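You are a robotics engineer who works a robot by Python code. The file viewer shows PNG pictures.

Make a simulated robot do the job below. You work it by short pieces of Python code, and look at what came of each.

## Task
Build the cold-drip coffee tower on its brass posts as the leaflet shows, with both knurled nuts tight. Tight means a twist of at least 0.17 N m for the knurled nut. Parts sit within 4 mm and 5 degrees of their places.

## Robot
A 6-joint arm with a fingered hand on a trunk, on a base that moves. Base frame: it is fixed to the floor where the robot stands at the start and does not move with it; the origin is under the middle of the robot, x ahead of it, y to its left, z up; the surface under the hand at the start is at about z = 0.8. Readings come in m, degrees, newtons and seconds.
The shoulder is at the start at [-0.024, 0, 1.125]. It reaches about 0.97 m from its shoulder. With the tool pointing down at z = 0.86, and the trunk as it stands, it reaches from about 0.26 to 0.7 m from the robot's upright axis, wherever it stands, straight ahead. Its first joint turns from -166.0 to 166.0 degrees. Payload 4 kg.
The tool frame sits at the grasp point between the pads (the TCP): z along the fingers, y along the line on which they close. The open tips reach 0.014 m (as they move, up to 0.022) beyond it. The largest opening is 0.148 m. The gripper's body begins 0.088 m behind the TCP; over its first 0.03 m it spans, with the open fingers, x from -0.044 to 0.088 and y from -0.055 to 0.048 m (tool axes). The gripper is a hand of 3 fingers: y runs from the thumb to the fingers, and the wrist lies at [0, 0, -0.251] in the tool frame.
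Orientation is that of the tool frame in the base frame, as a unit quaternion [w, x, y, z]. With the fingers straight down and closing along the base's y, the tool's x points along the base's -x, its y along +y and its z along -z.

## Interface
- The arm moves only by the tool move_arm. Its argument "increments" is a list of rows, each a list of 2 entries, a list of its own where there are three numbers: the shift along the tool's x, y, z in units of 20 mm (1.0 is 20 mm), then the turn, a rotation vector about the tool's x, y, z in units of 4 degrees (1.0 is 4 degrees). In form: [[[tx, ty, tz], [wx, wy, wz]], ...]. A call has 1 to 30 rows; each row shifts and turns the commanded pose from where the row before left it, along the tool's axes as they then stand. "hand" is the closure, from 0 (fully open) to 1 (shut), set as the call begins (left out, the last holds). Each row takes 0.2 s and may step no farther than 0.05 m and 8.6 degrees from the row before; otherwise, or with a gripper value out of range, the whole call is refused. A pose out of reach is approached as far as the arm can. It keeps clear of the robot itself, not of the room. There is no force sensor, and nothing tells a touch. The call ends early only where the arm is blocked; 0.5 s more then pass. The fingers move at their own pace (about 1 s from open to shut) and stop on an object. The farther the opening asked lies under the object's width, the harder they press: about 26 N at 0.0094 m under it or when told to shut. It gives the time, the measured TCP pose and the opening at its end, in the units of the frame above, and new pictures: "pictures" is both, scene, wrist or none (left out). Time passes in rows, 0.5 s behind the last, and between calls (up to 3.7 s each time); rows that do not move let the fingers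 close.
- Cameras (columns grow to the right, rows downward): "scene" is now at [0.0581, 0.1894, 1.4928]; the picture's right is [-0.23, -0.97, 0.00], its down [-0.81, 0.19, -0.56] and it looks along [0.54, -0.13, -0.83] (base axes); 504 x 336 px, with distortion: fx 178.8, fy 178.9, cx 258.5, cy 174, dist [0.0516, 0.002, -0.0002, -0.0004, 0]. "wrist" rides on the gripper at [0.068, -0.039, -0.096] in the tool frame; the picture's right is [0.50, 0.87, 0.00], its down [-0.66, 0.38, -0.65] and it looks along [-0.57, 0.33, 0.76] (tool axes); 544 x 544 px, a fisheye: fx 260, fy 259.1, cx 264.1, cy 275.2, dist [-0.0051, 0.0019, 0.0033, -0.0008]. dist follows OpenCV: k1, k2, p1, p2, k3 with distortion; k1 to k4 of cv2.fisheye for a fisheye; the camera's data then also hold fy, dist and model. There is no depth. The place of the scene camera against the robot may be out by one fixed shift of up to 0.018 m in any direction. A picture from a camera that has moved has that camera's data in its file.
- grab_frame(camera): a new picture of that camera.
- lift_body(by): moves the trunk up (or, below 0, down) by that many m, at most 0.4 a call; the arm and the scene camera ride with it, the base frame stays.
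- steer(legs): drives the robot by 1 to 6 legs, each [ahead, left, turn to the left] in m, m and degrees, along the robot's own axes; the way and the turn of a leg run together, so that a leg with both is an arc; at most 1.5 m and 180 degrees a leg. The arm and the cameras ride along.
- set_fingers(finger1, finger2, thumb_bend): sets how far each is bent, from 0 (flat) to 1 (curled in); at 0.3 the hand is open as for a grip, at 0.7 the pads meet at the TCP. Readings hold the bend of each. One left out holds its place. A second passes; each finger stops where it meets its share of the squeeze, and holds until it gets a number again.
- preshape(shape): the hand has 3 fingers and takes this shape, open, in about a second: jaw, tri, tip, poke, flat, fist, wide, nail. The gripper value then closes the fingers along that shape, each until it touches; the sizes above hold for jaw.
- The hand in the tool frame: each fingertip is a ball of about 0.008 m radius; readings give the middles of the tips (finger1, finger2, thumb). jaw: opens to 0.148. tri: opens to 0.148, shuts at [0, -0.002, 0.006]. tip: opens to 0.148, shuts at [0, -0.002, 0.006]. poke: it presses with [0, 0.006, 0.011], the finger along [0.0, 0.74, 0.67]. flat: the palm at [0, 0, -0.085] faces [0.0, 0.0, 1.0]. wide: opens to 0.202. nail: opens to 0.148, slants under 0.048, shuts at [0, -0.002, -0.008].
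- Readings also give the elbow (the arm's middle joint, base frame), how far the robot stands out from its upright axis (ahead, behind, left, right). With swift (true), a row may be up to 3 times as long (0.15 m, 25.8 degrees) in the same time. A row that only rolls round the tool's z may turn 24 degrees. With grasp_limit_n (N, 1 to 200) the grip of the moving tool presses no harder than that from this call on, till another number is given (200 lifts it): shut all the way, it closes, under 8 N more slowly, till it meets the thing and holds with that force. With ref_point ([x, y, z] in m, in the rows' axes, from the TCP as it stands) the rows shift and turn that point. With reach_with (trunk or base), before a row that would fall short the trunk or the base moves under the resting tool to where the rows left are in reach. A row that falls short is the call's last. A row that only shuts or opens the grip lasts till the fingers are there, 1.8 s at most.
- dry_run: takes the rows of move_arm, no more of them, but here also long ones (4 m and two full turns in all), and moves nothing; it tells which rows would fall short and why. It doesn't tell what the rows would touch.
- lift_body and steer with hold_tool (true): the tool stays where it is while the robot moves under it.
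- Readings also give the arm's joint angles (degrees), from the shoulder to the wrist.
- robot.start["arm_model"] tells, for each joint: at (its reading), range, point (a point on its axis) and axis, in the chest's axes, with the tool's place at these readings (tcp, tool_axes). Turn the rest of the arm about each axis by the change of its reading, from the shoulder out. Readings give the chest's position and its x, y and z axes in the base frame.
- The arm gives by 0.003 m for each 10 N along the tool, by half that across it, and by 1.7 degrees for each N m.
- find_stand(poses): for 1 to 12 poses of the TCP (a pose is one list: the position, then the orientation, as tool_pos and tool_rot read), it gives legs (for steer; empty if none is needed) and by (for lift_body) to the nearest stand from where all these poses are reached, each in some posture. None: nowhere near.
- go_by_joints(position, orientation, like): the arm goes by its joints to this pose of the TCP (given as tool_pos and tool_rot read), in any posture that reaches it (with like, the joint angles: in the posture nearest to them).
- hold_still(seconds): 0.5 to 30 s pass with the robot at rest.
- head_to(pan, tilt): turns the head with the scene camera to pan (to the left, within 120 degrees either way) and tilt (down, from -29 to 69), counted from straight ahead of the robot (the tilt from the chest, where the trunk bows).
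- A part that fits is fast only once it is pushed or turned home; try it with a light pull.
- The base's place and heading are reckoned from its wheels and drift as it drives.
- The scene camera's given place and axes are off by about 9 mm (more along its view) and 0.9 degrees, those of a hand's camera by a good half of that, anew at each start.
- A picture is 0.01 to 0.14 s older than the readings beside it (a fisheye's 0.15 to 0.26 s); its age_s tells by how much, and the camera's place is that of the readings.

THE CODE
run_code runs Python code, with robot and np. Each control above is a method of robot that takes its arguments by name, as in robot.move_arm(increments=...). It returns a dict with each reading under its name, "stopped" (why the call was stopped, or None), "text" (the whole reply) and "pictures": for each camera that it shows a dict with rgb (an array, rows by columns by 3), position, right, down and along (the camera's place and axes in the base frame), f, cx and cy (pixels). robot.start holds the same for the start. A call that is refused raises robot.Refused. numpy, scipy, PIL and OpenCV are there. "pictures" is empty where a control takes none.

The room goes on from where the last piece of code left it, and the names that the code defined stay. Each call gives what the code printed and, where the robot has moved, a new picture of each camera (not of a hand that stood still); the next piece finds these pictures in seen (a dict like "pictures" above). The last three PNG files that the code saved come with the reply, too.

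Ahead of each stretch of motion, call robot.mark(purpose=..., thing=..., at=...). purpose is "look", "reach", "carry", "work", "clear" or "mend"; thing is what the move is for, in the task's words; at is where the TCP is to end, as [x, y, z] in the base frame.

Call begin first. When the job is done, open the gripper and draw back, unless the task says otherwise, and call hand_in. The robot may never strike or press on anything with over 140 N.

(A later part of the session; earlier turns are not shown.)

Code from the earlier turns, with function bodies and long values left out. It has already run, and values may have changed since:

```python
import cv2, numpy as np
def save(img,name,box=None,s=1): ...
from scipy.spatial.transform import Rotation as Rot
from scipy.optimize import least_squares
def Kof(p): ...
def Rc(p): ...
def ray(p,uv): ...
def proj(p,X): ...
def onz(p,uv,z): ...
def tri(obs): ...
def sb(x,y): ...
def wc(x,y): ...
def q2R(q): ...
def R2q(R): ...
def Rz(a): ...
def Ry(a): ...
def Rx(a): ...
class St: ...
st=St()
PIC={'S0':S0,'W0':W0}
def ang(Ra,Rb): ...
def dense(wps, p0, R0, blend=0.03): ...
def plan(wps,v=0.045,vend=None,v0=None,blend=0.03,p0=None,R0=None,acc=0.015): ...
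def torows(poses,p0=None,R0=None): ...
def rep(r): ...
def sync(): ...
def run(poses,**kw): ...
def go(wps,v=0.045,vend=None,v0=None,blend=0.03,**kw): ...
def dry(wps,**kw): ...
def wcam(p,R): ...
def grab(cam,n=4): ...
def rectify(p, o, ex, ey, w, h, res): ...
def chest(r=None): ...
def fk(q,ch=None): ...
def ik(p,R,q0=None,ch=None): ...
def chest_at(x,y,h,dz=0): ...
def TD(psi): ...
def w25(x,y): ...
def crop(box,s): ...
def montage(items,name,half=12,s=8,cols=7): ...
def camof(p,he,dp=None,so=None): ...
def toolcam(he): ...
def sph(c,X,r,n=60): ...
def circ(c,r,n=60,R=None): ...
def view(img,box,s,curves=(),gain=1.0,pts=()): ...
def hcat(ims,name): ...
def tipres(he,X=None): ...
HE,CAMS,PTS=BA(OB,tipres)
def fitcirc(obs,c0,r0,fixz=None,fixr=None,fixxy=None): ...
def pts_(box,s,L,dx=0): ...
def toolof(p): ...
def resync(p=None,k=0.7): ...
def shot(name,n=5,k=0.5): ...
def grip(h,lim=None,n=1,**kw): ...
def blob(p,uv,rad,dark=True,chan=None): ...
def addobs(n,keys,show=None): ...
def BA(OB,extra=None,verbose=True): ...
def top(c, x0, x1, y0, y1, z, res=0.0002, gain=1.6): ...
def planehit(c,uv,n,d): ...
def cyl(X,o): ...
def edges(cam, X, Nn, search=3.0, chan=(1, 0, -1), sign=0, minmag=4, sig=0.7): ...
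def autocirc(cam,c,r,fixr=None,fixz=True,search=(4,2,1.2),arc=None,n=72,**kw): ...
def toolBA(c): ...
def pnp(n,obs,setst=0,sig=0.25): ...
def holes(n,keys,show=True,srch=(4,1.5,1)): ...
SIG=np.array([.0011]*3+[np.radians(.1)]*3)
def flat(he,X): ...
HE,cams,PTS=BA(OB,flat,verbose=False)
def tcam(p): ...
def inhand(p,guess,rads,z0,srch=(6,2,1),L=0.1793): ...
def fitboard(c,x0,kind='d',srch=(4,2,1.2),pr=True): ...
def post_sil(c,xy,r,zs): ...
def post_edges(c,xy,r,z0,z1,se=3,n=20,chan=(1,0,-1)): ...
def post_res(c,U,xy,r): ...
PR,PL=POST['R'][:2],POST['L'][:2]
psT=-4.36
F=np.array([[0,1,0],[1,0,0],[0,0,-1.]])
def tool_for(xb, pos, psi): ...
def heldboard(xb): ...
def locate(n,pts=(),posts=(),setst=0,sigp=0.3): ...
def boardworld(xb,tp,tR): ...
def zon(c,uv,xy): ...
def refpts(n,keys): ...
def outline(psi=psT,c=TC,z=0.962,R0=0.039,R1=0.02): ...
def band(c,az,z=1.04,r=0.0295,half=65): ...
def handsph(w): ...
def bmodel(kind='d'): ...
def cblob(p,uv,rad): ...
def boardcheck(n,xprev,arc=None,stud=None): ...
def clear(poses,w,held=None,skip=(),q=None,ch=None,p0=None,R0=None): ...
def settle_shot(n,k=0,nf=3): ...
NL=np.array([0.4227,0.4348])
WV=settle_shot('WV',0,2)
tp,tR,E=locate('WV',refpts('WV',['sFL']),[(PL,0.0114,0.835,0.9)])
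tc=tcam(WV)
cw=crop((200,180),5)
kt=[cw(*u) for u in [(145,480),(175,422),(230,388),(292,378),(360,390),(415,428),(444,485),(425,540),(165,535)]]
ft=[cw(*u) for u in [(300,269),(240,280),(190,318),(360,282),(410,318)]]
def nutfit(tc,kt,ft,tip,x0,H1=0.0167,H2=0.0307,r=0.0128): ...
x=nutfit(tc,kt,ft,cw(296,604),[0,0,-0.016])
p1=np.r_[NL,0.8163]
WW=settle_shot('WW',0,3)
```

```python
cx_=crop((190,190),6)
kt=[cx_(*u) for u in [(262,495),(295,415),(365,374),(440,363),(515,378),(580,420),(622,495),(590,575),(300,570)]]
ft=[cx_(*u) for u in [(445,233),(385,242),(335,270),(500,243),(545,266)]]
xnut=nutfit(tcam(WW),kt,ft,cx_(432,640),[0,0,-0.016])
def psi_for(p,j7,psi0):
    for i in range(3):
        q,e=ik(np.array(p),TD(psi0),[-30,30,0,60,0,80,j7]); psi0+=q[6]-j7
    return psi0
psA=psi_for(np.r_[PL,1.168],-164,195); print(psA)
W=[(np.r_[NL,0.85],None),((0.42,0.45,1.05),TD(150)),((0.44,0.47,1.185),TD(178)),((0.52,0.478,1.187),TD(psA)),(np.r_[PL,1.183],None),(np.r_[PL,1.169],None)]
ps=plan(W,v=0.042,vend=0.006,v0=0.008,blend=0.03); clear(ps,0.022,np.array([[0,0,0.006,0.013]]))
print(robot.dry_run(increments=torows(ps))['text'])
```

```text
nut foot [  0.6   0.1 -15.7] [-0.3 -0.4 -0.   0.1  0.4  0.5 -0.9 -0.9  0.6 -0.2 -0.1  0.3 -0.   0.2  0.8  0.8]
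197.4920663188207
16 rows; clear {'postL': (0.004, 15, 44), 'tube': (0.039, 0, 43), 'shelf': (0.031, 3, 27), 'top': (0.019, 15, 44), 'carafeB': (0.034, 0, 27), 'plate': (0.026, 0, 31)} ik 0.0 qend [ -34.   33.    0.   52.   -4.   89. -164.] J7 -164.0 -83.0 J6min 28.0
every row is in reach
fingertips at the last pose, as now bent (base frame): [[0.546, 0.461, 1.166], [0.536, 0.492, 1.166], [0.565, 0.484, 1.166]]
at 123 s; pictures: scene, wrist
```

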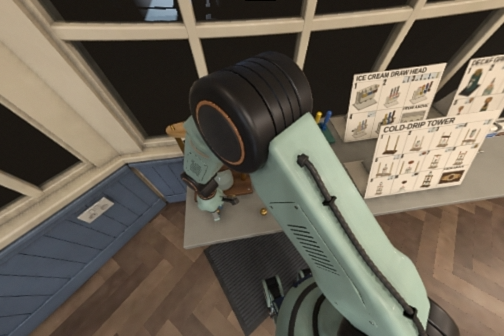

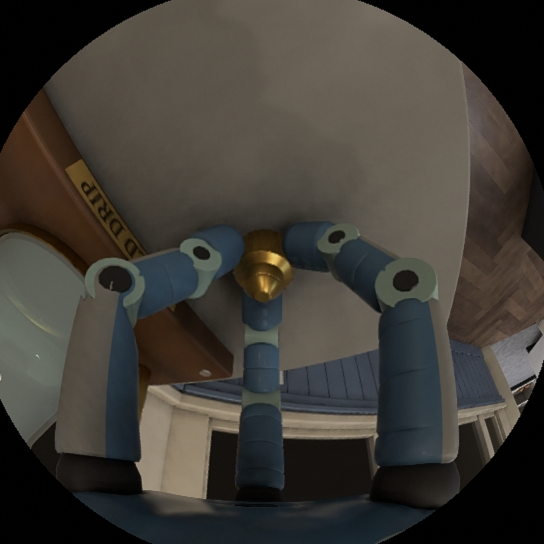

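```python
robot.mark(purpose='carry',thing='knurled nut',at=[float(PL[0]),float(PL[1]),1.158])
r=run(ps); print(r['fingertips']); print(r['text'])
WX=settle_shot('WX',0,4); c=CAMS['WX']
LBC=np.array([0.5434,0.3895])
cv=[proj(c,circ(np.r_[LBC,1.131],0.02085,40)),np.vstack([proj(c,circ(np.r_[xy,1.131],0.0047,16)) for xy in (PR,PL)]),proj(c,outline(psT,LBC,1.131,0.0408,0.021))]
hcat([view(WX['rgb'],(90,0,400,340),3.8,cv,gain=1.3)],'a.png')
```

```text
t=126.6 pos [0.5492 0.4795 1.1708] err mm [-1.3  0.   1.8] rot err [ 0.14  0.18 -0.09] w 0.0216 J [-33.7, 33.2, 0.0, 51.4, -4.0, 89.1, -163.9] stopped None
[[0.0148, 0.0094, 0.0044], [-0.0166, 0.0085, 0.0046], [0.0001, -0.0158, 0.0049]]
time_s: 126.6
tool_pos: [0.5492, 0.4795, 1.1708]
tool_rot: [0.0, 0.806, -0.592, -0.002]
gripper_width: 0.0216
shape: jaw
bend: [0.66, 0.65, 0.65]
fingertips: [[0.0148, 0.0094, 0.0044], [-0.0166, 0.0085, 0.0046], [0.0001, -0.0158, 0.0049]]
joint angles: [-33.7, 33.2, 0.0, 51.4, -4.0, 89.1, -163.9]
elbow: [0.2639, 0.2891, 1.3904]
joints allow a turn about the tool's z of: [330.0, 0.0]
trunk travel left (down, up): [-0.275, 0.042]
robot x, y, heading: [0.0469, 0.1624, -0.3]
stands out: [0.582, 0.278, 0.375, 0.26]
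chest position: [-0.004, 0.1596, 1.1303]
chest axes: [[0.9912, -0.0033, -0.1322], [0.0033, 1.0, 0.0], [0.1322, -0.0004, 0.9912]]
head pan, tilt: [-13.5, 56.0]
cam-tool err [-2.4  0.3  1.4] [ 0.08  0.02 -0.13]
at 127 s; pictures: scene, wrist, a.png
```

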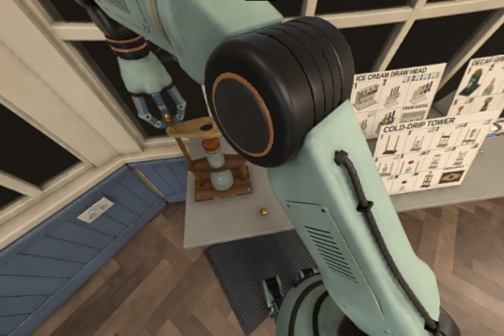

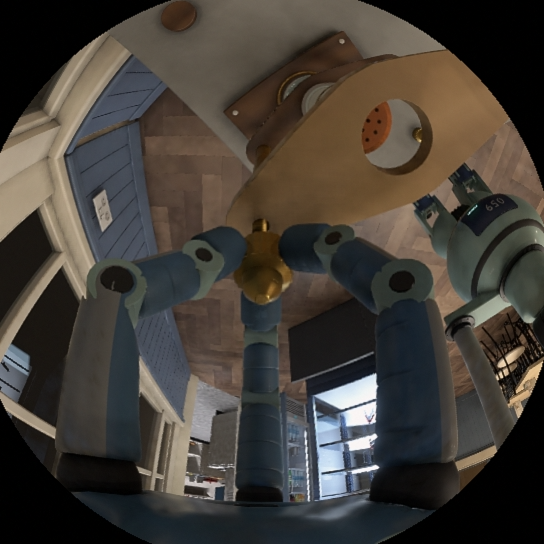

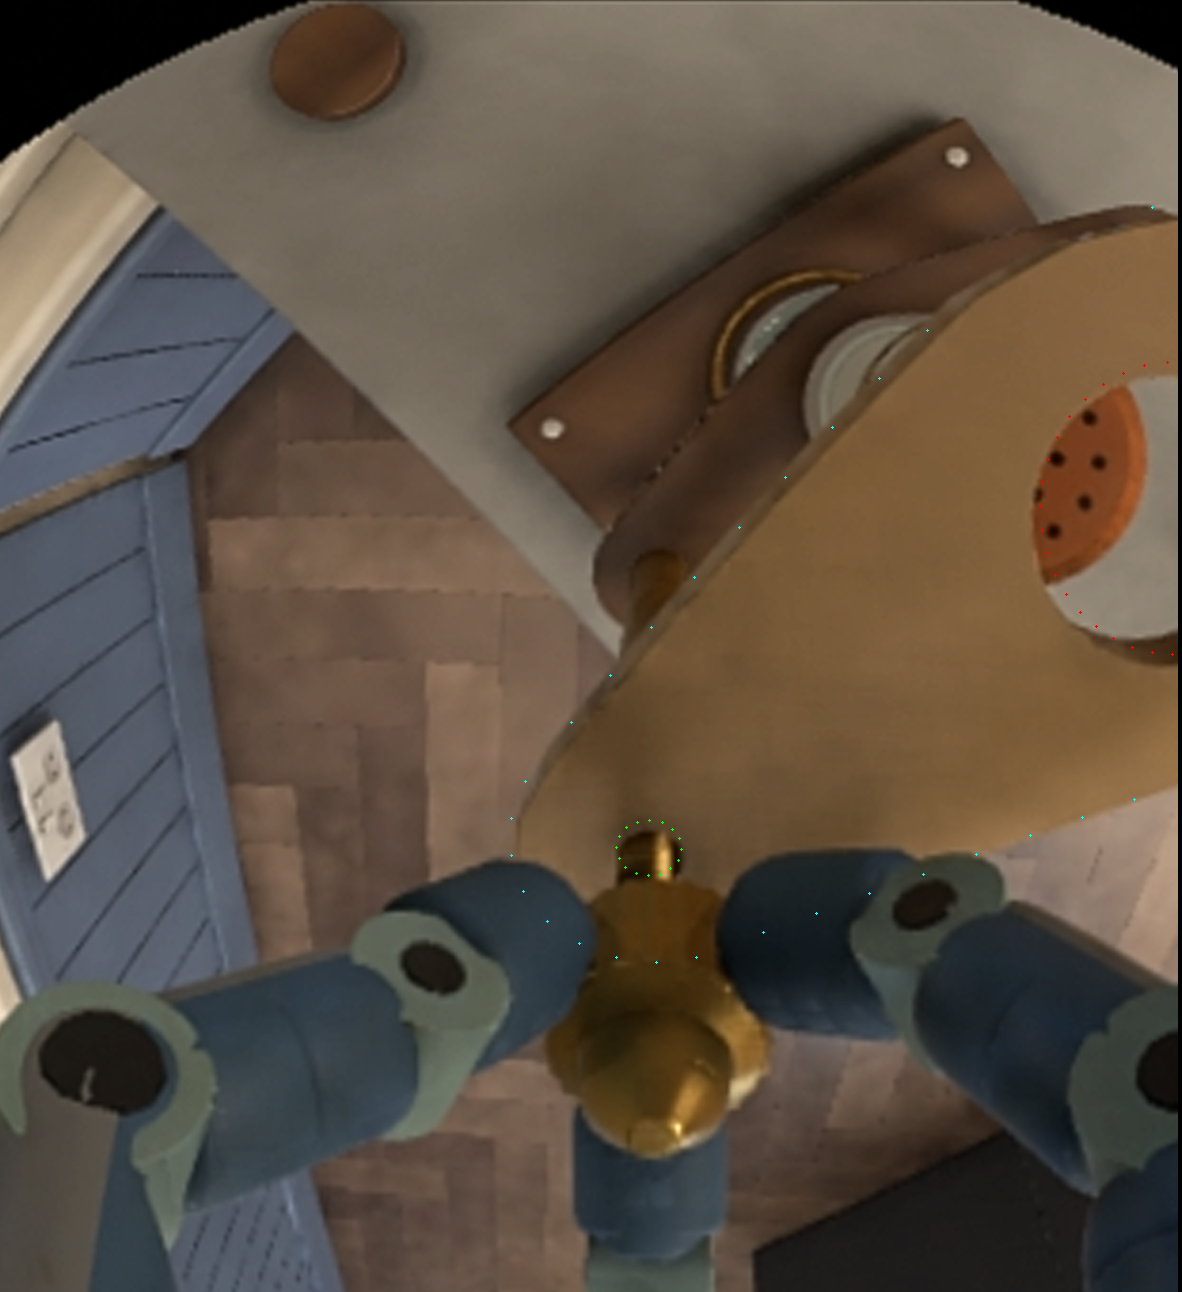

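```python
PTS['sBL']=PTS['sFL']+PTS['sBR']-PTS['sFR']
def lhole(n,srch=(6,3,1.2)):
    c=CAMS[n]; o=autocirc(c,np.r_[LBC,1.131],0.02085,chan=(1,0,-0.7),sign=0,search=srch,fixr=0.02085); f=fitcirc([(c,o[3])],o[0],0.02085,fixr=0.02085); print('mid hole',o[:3],f); return o[3],f[0]
U,hc=lhole('WX')
hcat([view(WX['rgb'],(235,205,290,250),14,gain=2.2),view(WX['rgb'],(350,90,445,185),7,[U],gain=1.5)],'a.png')
print(refpts('WX',['sBL','sBR']))
```

```text
mid hole (array([0.5428, 0.3918, 1.131 ]), 0.0209, 0.35) (array([0.5425, 0.3916, 1.1304]), 0.0209, 0.31)
sBL [-2.2  1.4] sBR [-2.  1.] [('sBL', array([234.8613, 112.3949])), ('sBR', array([341.5232,  40.8101]))]
at 127 s; pictures: a.png
```

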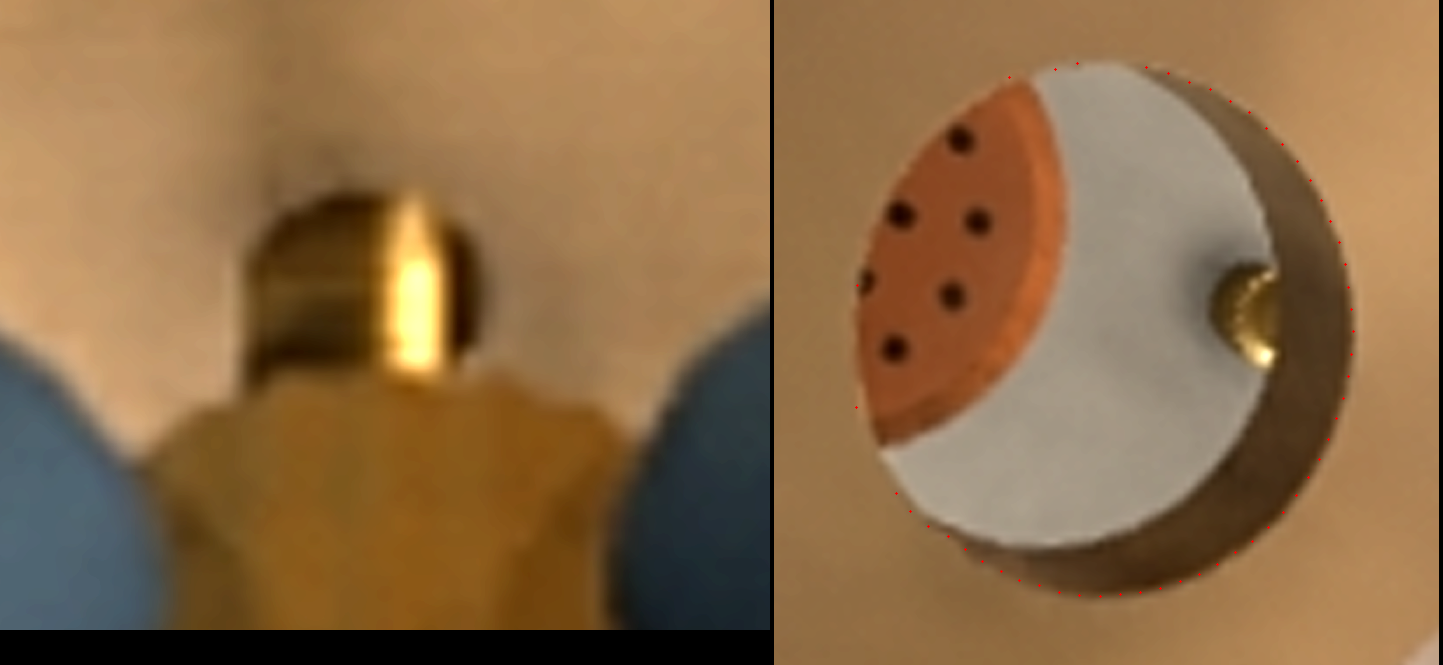

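```python
c=CAMS['WX']; cx2=crop((235,205),14)
hp=[cx2(*u) for u in [(247,265),(280,213),(350,190),(440,207),(475,255),(482,300),(472,345)]]
fh=fitcirc([(c,hp)],np.r_[PL,1.131],0.0047,fixz=1.1307,fixr=0.0047); print('hole',fh)
U_=np.array([cx2(243,330),cx2(243,380),cx2(456,360)])
s=least_squares(lambda x:np.r_[post_res(c,U_,x,0.004),(x-fh[0][:2])/0.001],fh[0][:2],x_scale=1e-3); print('stud',s.x,s.fun)
tp0,tR0=toolBA(c); nw=tp0+tR0@F@xnut; print('nut foot',nw,'offset mm',((s.x-nw[:2])*1e3).round(1), 'tool',tp0,st.p)
print(np.abs(WX['rgb'][262:300,250:275].astype(float)).mean())
hcat([view(WW['rgb'],(225,220,305,310),7,gain=1.5),view(WX['rgb'],(225,220,305,310),7,gain=1.8)],'a.png')
```

```text
hole (array([0.5492, 0.4805, 1.1307]), 0.0047, 0.25)
stud [0.5496 0.4808] [0.3905 0.0509 0.1772 0.3892 0.2897]
nut foot [0.5476 0.4795 1.1547] offset mm [2.  1.4] tool [0.5481 0.4797 1.1704] [0.5505 0.4795 1.169 ]
41.17614035087719
at 127 s; pictures: a.png
```

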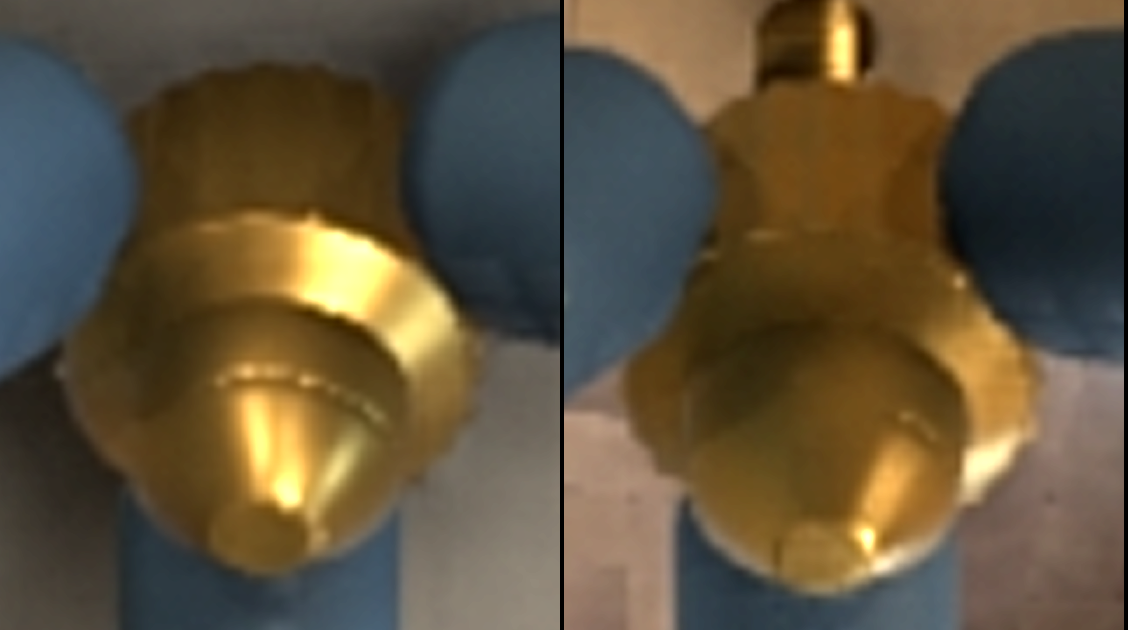

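```python
from PIL import Image
Image.fromarray(np.clip(PIC['WX']['rgb'],0,255).astype(np.uint8)).resize((1088,1088),Image.BICUBIC).save('a.png')
```

```text
at 127 s; pictures: a.png
```

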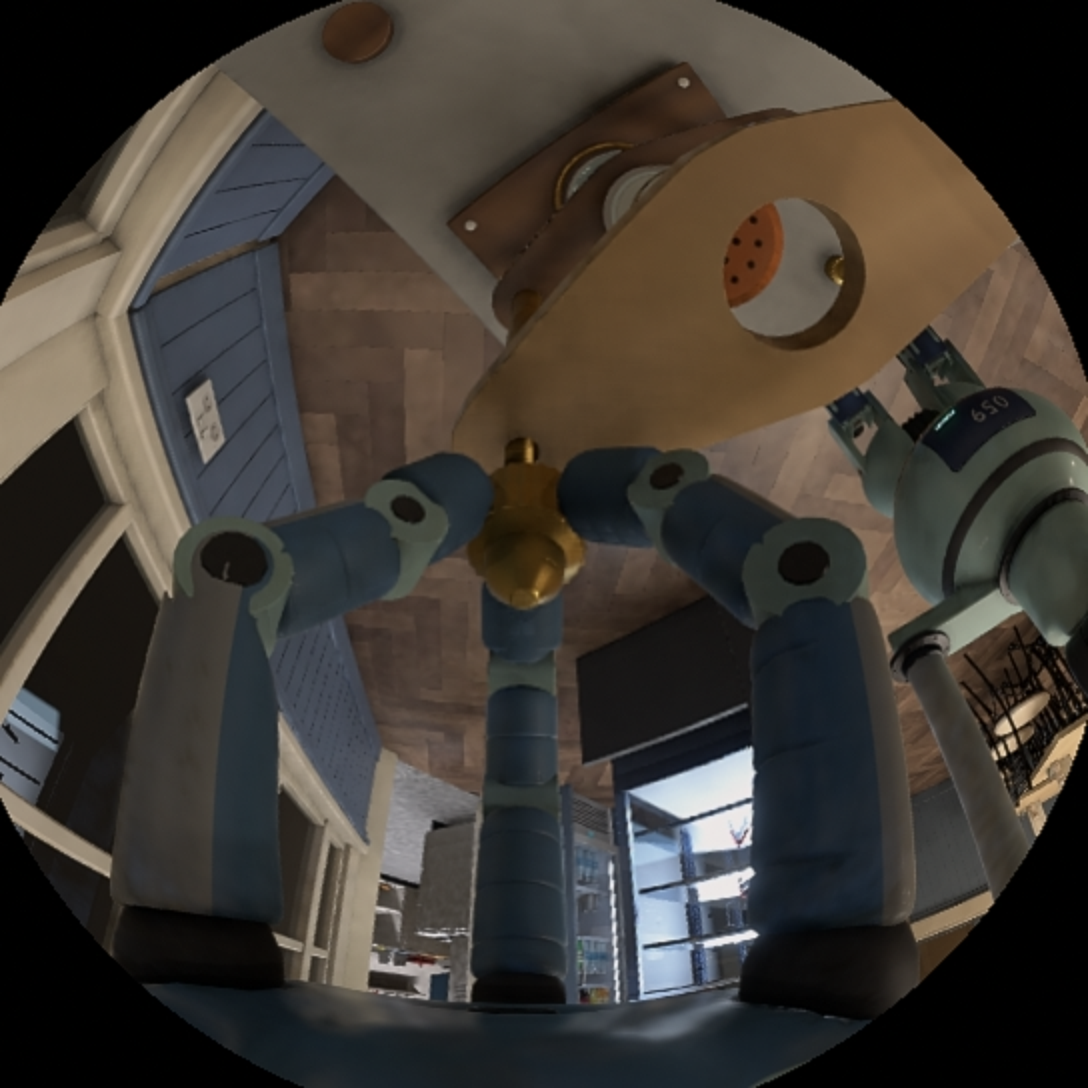

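```python
print(HE, SIG)
hcat([view(PIC[k]['rgb'],(222,205,302,315),7,gain=1.8) for k in ['WW','WX']],'a.png')
```

```text
[-0.0024  0.0043  0.0094  0.0053 -0.0143  0.0052] [0.0011 0.0011 0.0011 0.0017 0.0017 0.0017]
at 127 s; pictures: a.png
```

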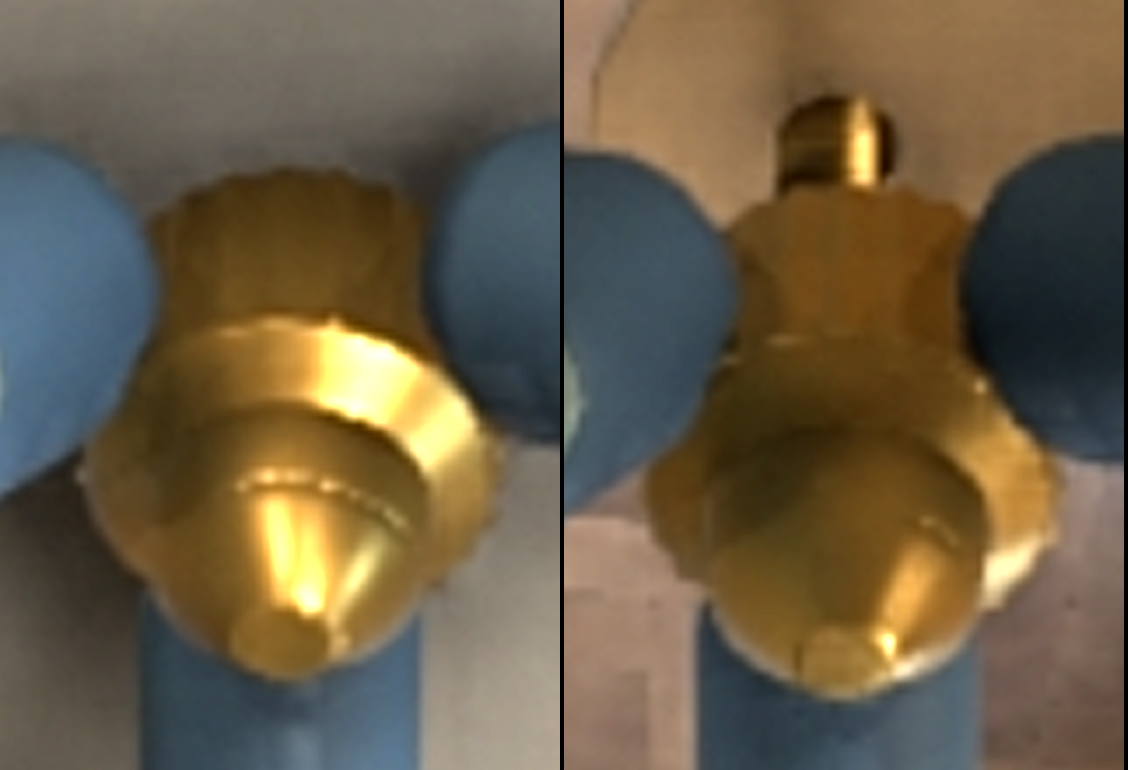

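```python
cc=crop((222,205,302,315),7)
ft=[cc(226,197),cc(276,187),cc(336,186),cc(381,200),cc(181,215)]
kt=[cc(236,342),cc(286,335),cc(356,345),cc(421,383),cc(491,485),cc(84,485),cc(116,578),cc(476,555)]
tip=np.array(cc(281,662))
tc=tcam(PIC['WX'])
xn2=nutfit(tc,kt,ft,tip,xnut)
c=CAMS['WX']; tp,tR=toolBA(c); print(tp, np.degrees(Rot.from_matrix(tR@st.R.T).as_rotvec()))
foot=tp+tR@F.T@xn2; print('foot',foot)
stud=np.array([0.5496,0.4808])
print(stud-foot[:2])
im=view(PIC['WX']['rgb'],(222,205,302,315),9,gain=1.8,curves=[proj(tc,circ(xn2,0.0128)),proj(tc,circ(xn2+[0,0,0.0167],0.0128)),proj(c,circ(np.r_[stud,1.131],0.004,24)),proj(c,circ(np.r_[stud,1.145],0.004,24))])
im.save('a.png')
print(st.r['fingertips'], st.r['bend'])
```

```text
nut foot [  1.   -0.9 -15.3] [ 0.2 -0.2 -0.2  0.9  0.1  0.3 -0.5 -0.3  0.4  0.2 -0.6 -0.7  0.2  0.2  0.4]
[0.5481 0.4797 1.1704] [ 0.0767  0.0206 -0.1274]
foot [0.5469 0.4803 1.1551]
[0.0027 0.0005]
[[0.0148, 0.0094, 0.0044], [-0.0166, 0.0085, 0.0046], [0.0001, -0.0158, 0.0049]] [0.66, 0.65, 0.65]
at 127 s; pictures: a.png
```

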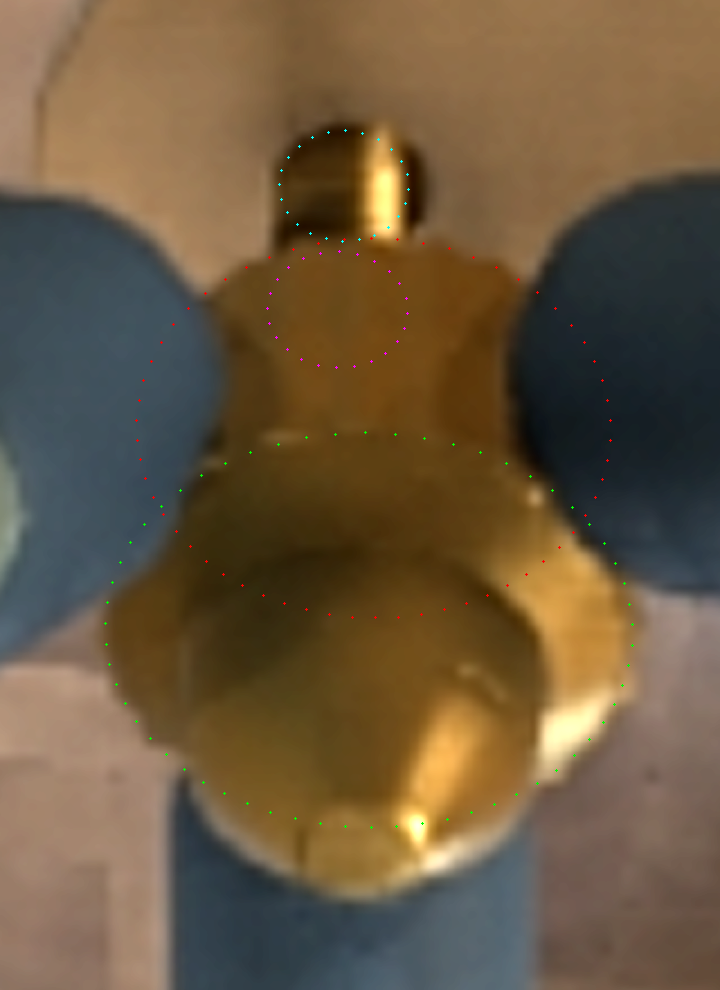

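```python
robot.mark(purpose='carry',thing='left knurled nut',at=[0.5532,0.480,1.158])
r=go([(st.p+[0.0027,0.0005,-0.008],st.R)],v=0.005,vend=0.004,v0=0.004)
p=settle_shot('WY')
c=CAMS['WY']; tp,tR=toolBA(c); print(tp)
U,hc=lhole('WY')
tc=tcam(p)
im=view(p['rgb'],(222,205,302,315),9,gain=1.8,curves=[proj(tc,circ(xn2,0.0128)),proj(tc,circ(xn2+[0,0,0.0167],0.0128)),proj(c,circ(np.r_[stud,1.131],0.004,24)),proj(c,circ(np.r_[stud,1.145],0.004,24))])
im.save('a.png')
```

```text
t=127.5 pos [0.5529 0.4794 1.1634] err mm [-0.3 -0.6  2.4] rot err [ 0.23  0.12 -0.25] w 0.0216 J [-33.6, 33.7, 0.0, 51.7, -4.0, 88.2, -164.0] stopped None
cam-tool err [-0.9  0.2  2.1] [ 0.18  0.07 -0.23]
[0.5523 0.4802 1.1631]
mid hole (array([0.5432, 0.3903, 1.131 ]), 0.0209, 0.29) (array([0.5432, 0.3903, 1.1311]), 0.0209, 0.29)
at 127 s; pictures: scene, wrist, a.png
```

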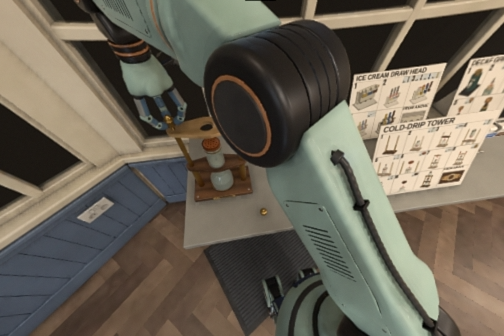

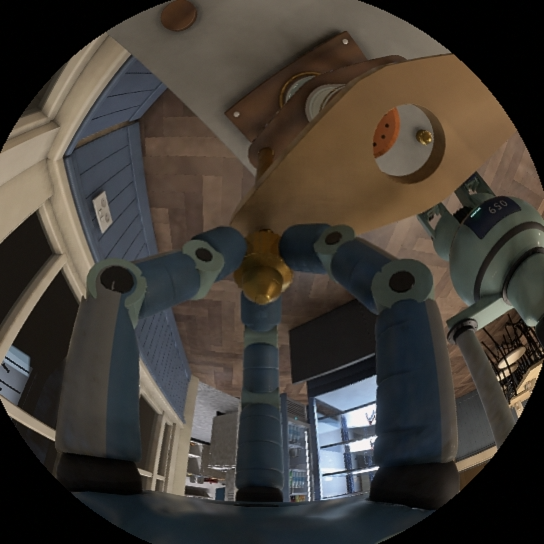

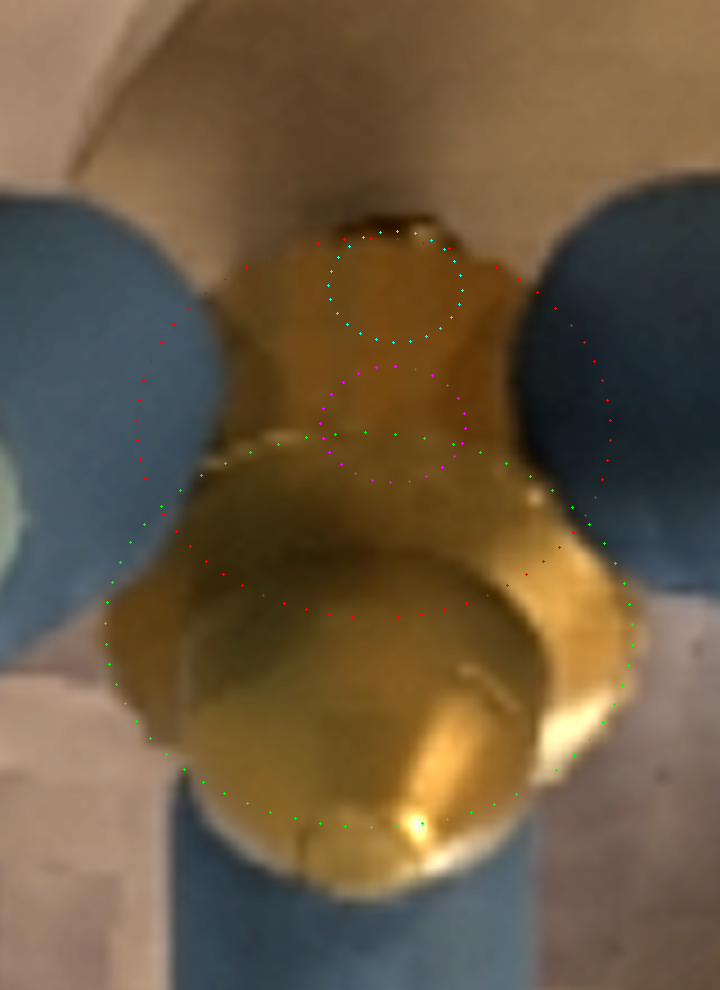

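```python
U0,hc0=lhole('WX')
print(hc-hc0)
def nutfoot(n,xn):
    tp,tR=toolBA(CAMS[n]); return tp+tR@F.T@xn
studrel=stud-hc0[:2]
print(studrel, nutfoot('WY',xn2), hc[:2]+studrel-nutfoot('WY',xn2)[:2])
print(st.p)
```

```text
mid hole (array([0.5428, 0.3918, 1.131 ]), 0.0209, 0.35) (array([0.5425, 0.3916, 1.1304]), 0.0209, 0.31)
[ 0.0007 -0.0012  0.0007]
[0.0071 0.0892] [0.5511 0.4808 1.1477] [-0.0008 -0.0013]
[0.5532 0.48   1.161 ]
at 127 s; pictures: none, as the robot has not moved
```

```python
robot.mark(purpose='carry',thing='left knurled nut',at=[0.5525,0.4796,1.155])
r=go([(st.p+[-0.0007,-0.0004,-0.002],st.R),(st.p+[-0.0007,-0.0004,-0.006],st.R)],v=0.003,vend=0.003,v0=0.003,blend=0.001)
p=settle_shot('WZ')
c=CAMS['WZ']; tp,tR=toolBA(c); print(tp, nutfoot('WZ',xn2))
U,hc=lhole('WZ')
tc=tcam(p)
def nutview(n,xn,g=1.8,s=7):
    p=PIC[n]; tc=tcam(p)
    return view(p['rgb'],(212,195,312,315),s,gain=g,curves=[proj(tc,circ(xn,0.0128)),proj(tc,circ(xn+[0,0,0.0167],0.0128)),proj(tc,xn+[0,0,0.0307])])
nutview('WZ',xn2).save('a.png'); print(r['fingertips'])
```

```text
t=128.7 pos [0.5517 0.4795 1.158 ] err mm [-0.8 -0.1  3. ] rot err [ 0.23  0.12 -0.09] w 0.0216 J [-33.6, 33.4, 0.0, 53.3, -3.9, 86.9, -163.9] stopped None
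cam-tool err [-0.6 -0.6  2.7] [ 0.25 -0.05 -0.14]
[0.5519 0.4789 1.1577] [0.5508 0.4796 1.1424]
mid hole (array([0.5427, 0.389 , 1.131 ]), 0.0209, 0.41) (array([0.5434, 0.3895, 1.1321]), 0.0209, 0.2)
[[0.0148, 0.0094, 0.0044], [-0.0166, 0.0085, 0.0046], [0.0001, -0.0158, 0.0049]]
at 129 s; pictures: scene, wrist, a.png
```

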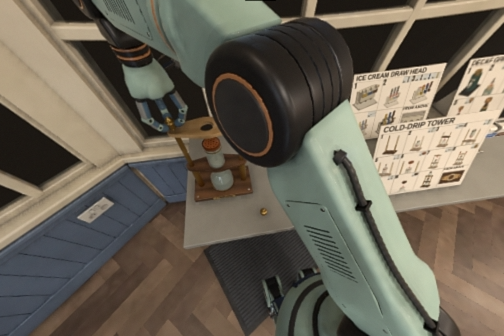

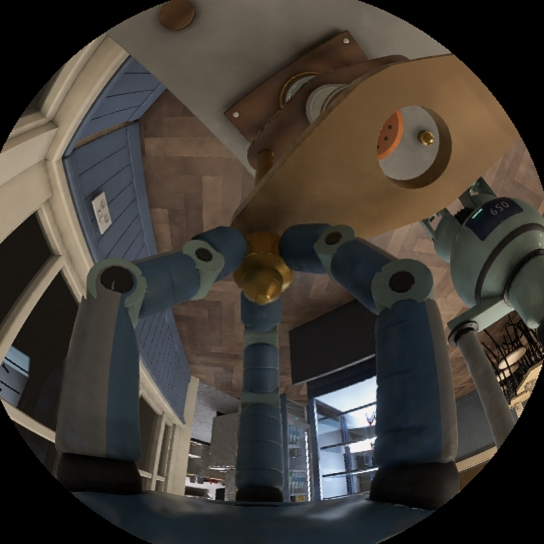

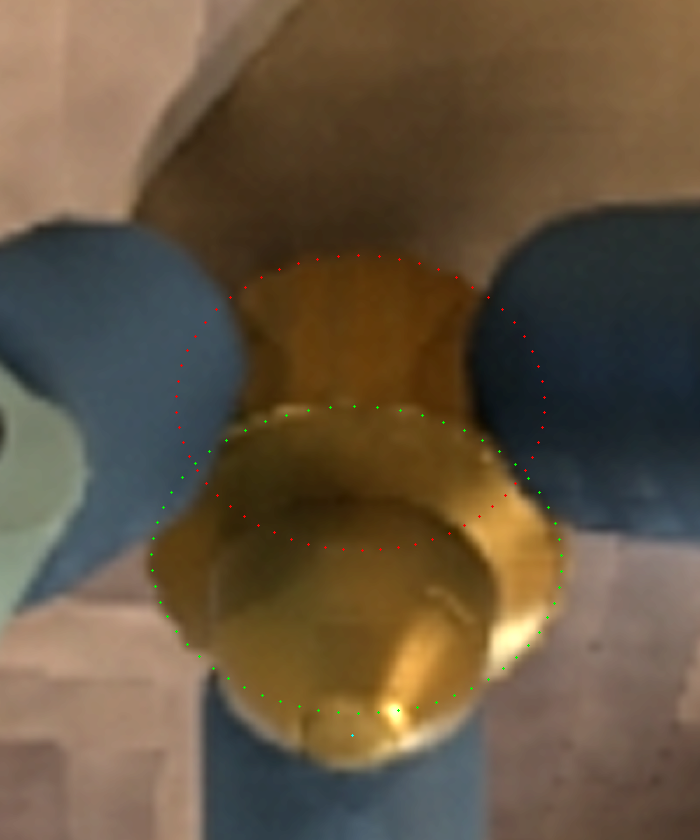

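```python
robot.mark(purpose='carry',thing='left knurled nut',at=[0.5525,0.4796,1.151])
r=go([(st.p+[0,0,-0.004],st.R)],v=0.002,vend=0.002,v0=0.002,blend=0.001)
p=settle_shot('X0')
c=CAMS['X0']; tp,tR=toolBA(c); print(tp, nutfoot('X0',xn2))
U,hc=lhole('X0')
nutview('X0',xn2).save('a.png'); print(r['fingertips'])
```

```text
t=129.5 pos [0.5512 0.4796 1.1534] err mm [-1.3  0.   2.4] rot err [ 0.23  0.12 -0.09] w 0.0216 J [-33.5, 33.3, 0.0, 54.1, -3.9, 86.1, -163.9] stopped None
cam-tool err [-1.2  0.7  2.1] [ 0.27  0.04 -0.1 ]
[0.5513 0.4802 1.1531] [0.5501 0.4809 1.1378]
mid hole (array([0.5423, 0.3904, 1.131 ]), 0.0209, 0.38) (array([0.5428, 0.3907, 1.1317]), 0.0209, 0.31)
[[0.0148, 0.0093, 0.0049], [-0.0171, 0.0081, 0.005], [0.0001, -0.0158, 0.0049]]
at 130 s; pictures: scene, wrist, a.png
```

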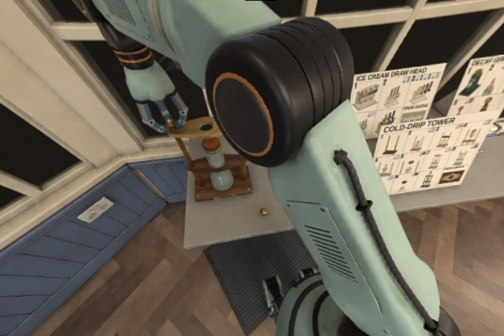

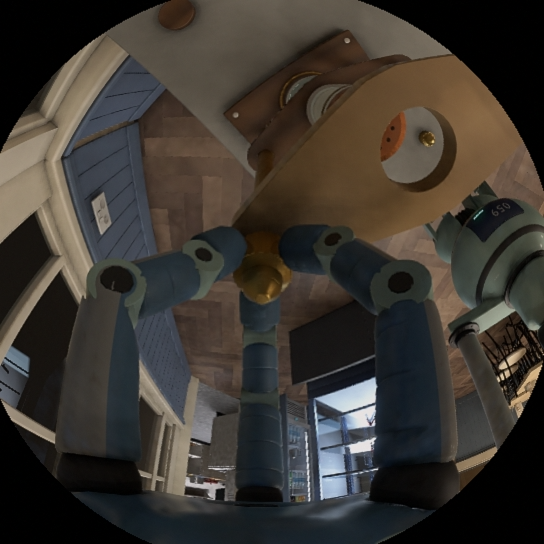

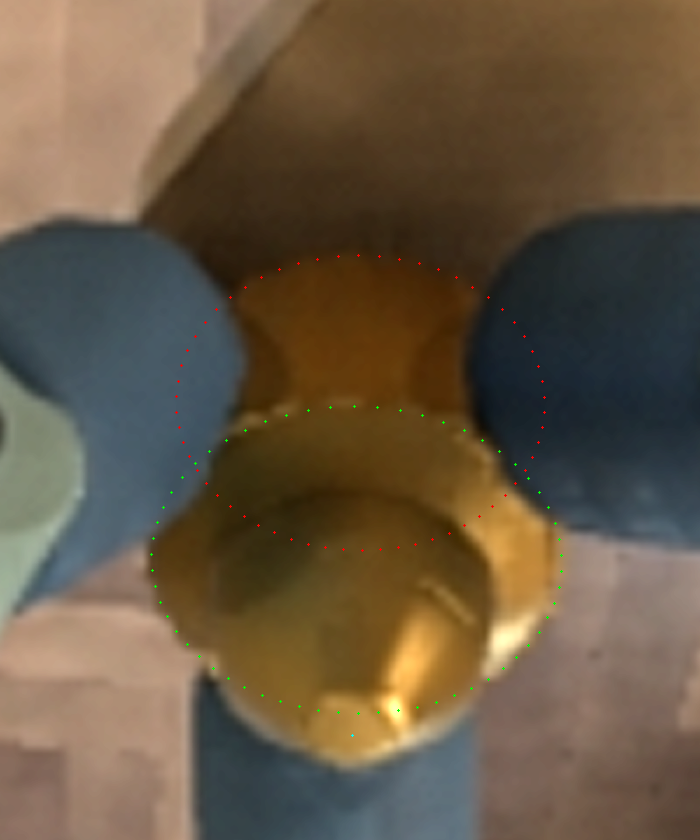

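```python
robot.mark(purpose='carry',thing='left knurled nut',at=[0.5525,0.4796,1.148])
r=go([(st.p+[0,0,-0.003],st.R)],v=0.002,vend=0.002,v0=0.002,blend=0.001)
p=settle_shot('X1')
c=CAMS['X1']; tp,tR=toolBA(c); print(tp, nutfoot('X1',xn2))
U,hc=lhole('X1')
nutview('X1',xn2).save('a.png'); print(r['fingertips'])
```

```text
t=130.1 pos [0.5511 0.4794 1.1531] err mm [-1.4 -0.2  5.1] rot err [ 0.25 -0.04 -0.25] w 0.0216 J [-33.5, 33.3, 0.0, 54.3, -3.9, 85.9, -163.9] stopped None
cam-tool err [-1.3  0.5  4.8] [ 0.34 -0.02 -0.09]
[0.5512 0.48   1.1528] [0.5501 0.4807 1.1375]
mid hole (array([0.5421, 0.3903, 1.131 ]), 0.0209, 0.38) (array([0.5427, 0.3907, 1.1319]), 0.0209, 0.21)
[[0.0148, 0.0093, 0.0049], [-0.0171, 0.0081, 0.005], [0.0001, -0.0158, 0.0049]]
at 130 s; pictures: scene, wrist, a.png
```

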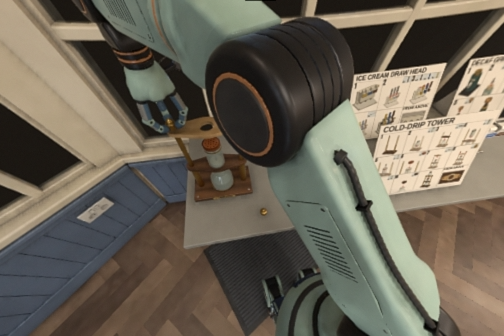

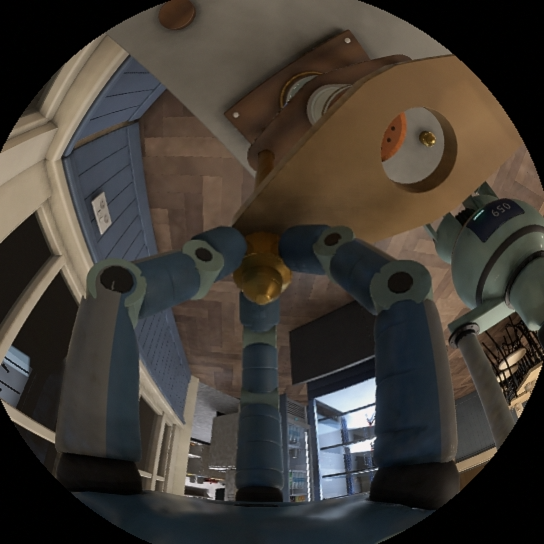

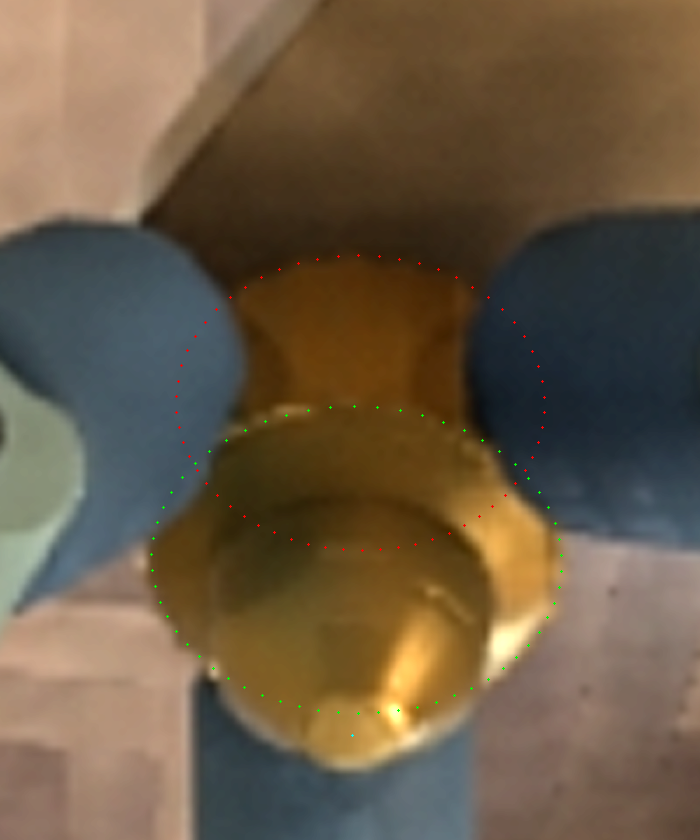

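```python
rows=[[[0,0,0],[0,0,326/14/4]]]*14
for kw in [dict(ref_point=[-0.0009,0.0013,0.0]),dict()]:
    try:
        print(robot.dry_run(increments=rows,**kw)['text'])
    except Exception as e: print('ERR',e)
print(st.r['text'])
```

```text
every row is in reach
fingertips at the last pose, as now bent (base frame): [[0.558, 0.464, 1.145], [0.534, 0.485, 1.145], [0.562, 0.493, 1.145]]
every row is in reach
fingertips at the last pose, as now bent (base frame): [[0.558, 0.463, 1.145], [0.534, 0.484, 1.145], [0.562, 0.492, 1.145]]
time_s: 130.1
tool_pos: [0.5511, 0.4794, 1.1531]
tool_rot: [-0.002, 0.805, -0.593, -0.001]
gripper_width: 0.0216
shape: jaw
bend: [0.66, 0.65, 0.65]
fingertips: [[0.0148, 0.0093, 0.0049], [-0.0171, 0.0081, 0.005], [0.0001, -0.0158, 0.0049]]
joint angles: [-33.5, 33.3, 0.0, 54.3, -3.9, 85.9, -163.9]
elbow: [0.2602, 0.2881, 1.3846]
joints allow a turn about the tool's z of: [330.0, 0.0]
trunk travel left (down, up): [-0.275, 0.042]
robot x, y, heading: [0.0469, 0.1624, -0.3]
stands out: [0.584, 0.278, 0.375, 0.26]
chest position: [-0.004, 0.1598, 1.1304]
chest axes: [[0.9912, -0.0033, -0.132], [0.0033, 1.0, -0.0001], [0.132, -0.0003, 0.9912]]
head pan, tilt: [-13.5, 56.0]
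at 130 s; pictures: scene, wrist
```

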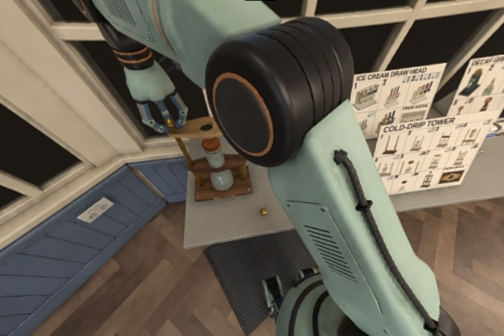

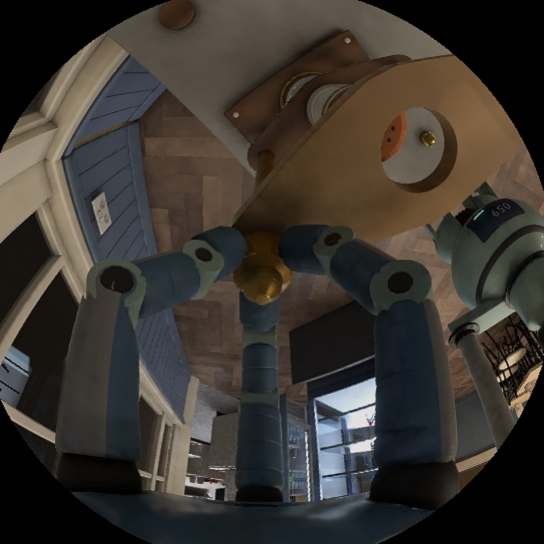

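```python
def roll(deg,ref=None,step=23.5,**kw):
    n=int(np.ceil(abs(deg)/step)); rows=[[[0,0,0],[0,0,deg/n/4]]]*n
    if ref is not None: kw['ref_point']=list(map(float,ref))
    r=robot.move_arm(increments=rows,**kw)
    Rn=st.R@Rot.from_rotvec([0,0,np.radians(deg)]).as_matrix()
    if ref is not None: st.p=st.p+st.R@np.array(ref)-Rn@np.array(ref)
    st.R=Rn; rep(r); print(r['fingertips'])
    if r['stopped']: print(r['text'])
    return r
robot.mark(purpose='work',thing='left knurled nut',at=[0.5515,0.4796,1.151])
try:
    r=roll(322,ref=[-0.0009,0.0012,0])
except robot.Refused as e:
    print('refused',e)
```

```text
t=133.3 pos [0.5526 0.4819 1.1518] err mm [0.1 1.4 3.8] rot err [ 0.33 -0.1  -0.15] w 0.0216 J [-33.7, 33.4, 0.0, 54.2, -4.1, 85.8, 158.1] stopped None
[[0.0148, 0.0093, 0.0049], [-0.0157, 0.0089, 0.0048], [0.0001, -0.0158, 0.0049]]
at 133 s; pictures: scene, wrist
```

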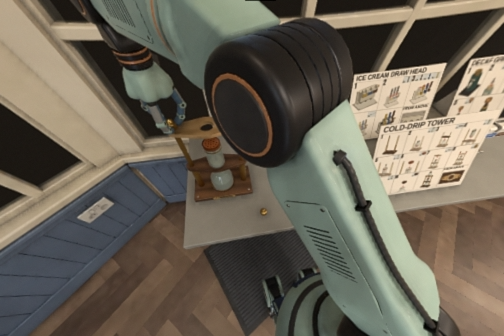

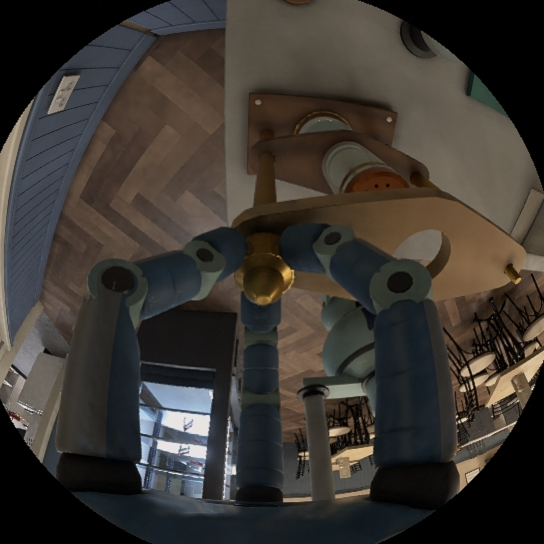

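```python
p=settle_shot('X2')
c=CAMS['X2']; tp,tR=toolBA(c); print(tp, nutfoot('X2',xn2))
U,hc=lhole('X2')
hcat([nutview('X1',xn2,s=6),nutview('X2',xn2,s=6)],'a.png'); print(st.p)
```

```text
cam-tool err [-2.4  0.3  2.9] [ 0.31 -0.27  0.01]
[0.5501 0.4809 1.1509] [0.5489 0.4807 1.1356]
mid hole (array([0.5361, 0.39  , 1.131 ]), 0.0209, 0.32) (array([0.5365, 0.3906, 1.1317]), 0.0209, 0.3)
[0.5525 0.4805 1.148 ]
at 133 s; pictures: a.png
```

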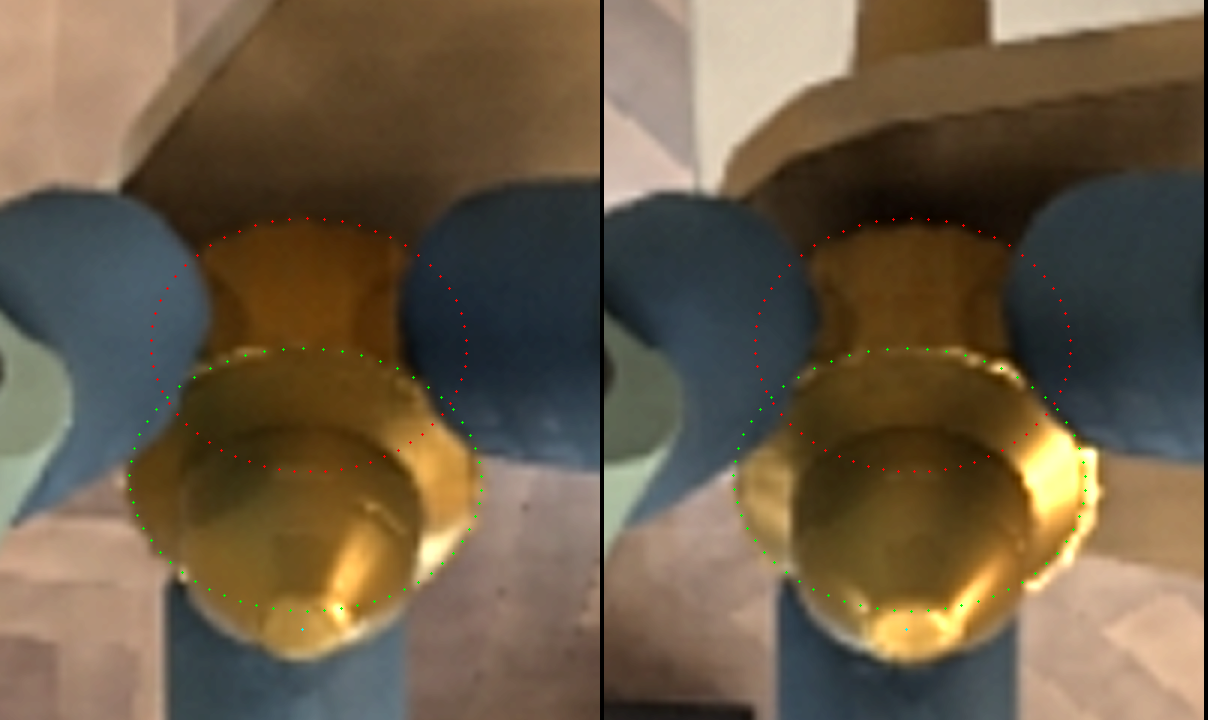

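```python
c=CAMS['X2']
cur=[proj(c,circ(np.r_[LBC,1.131],0.02085)),proj(c,np.array([PTS[k] for k in ('sFL','sFR','sBR','sBL')])),proj(c,circ(np.r_[PR,1.145],0.004,12)),proj(c,circ(np.r_[PR,1.131],0.004,12)),U]
view(PIC['X2']['rgb'],(220,60,544,320),3.5,curves=cur,gain=1.4).save('a.png')
```

```text
at 133 s; pictures: a.png
```

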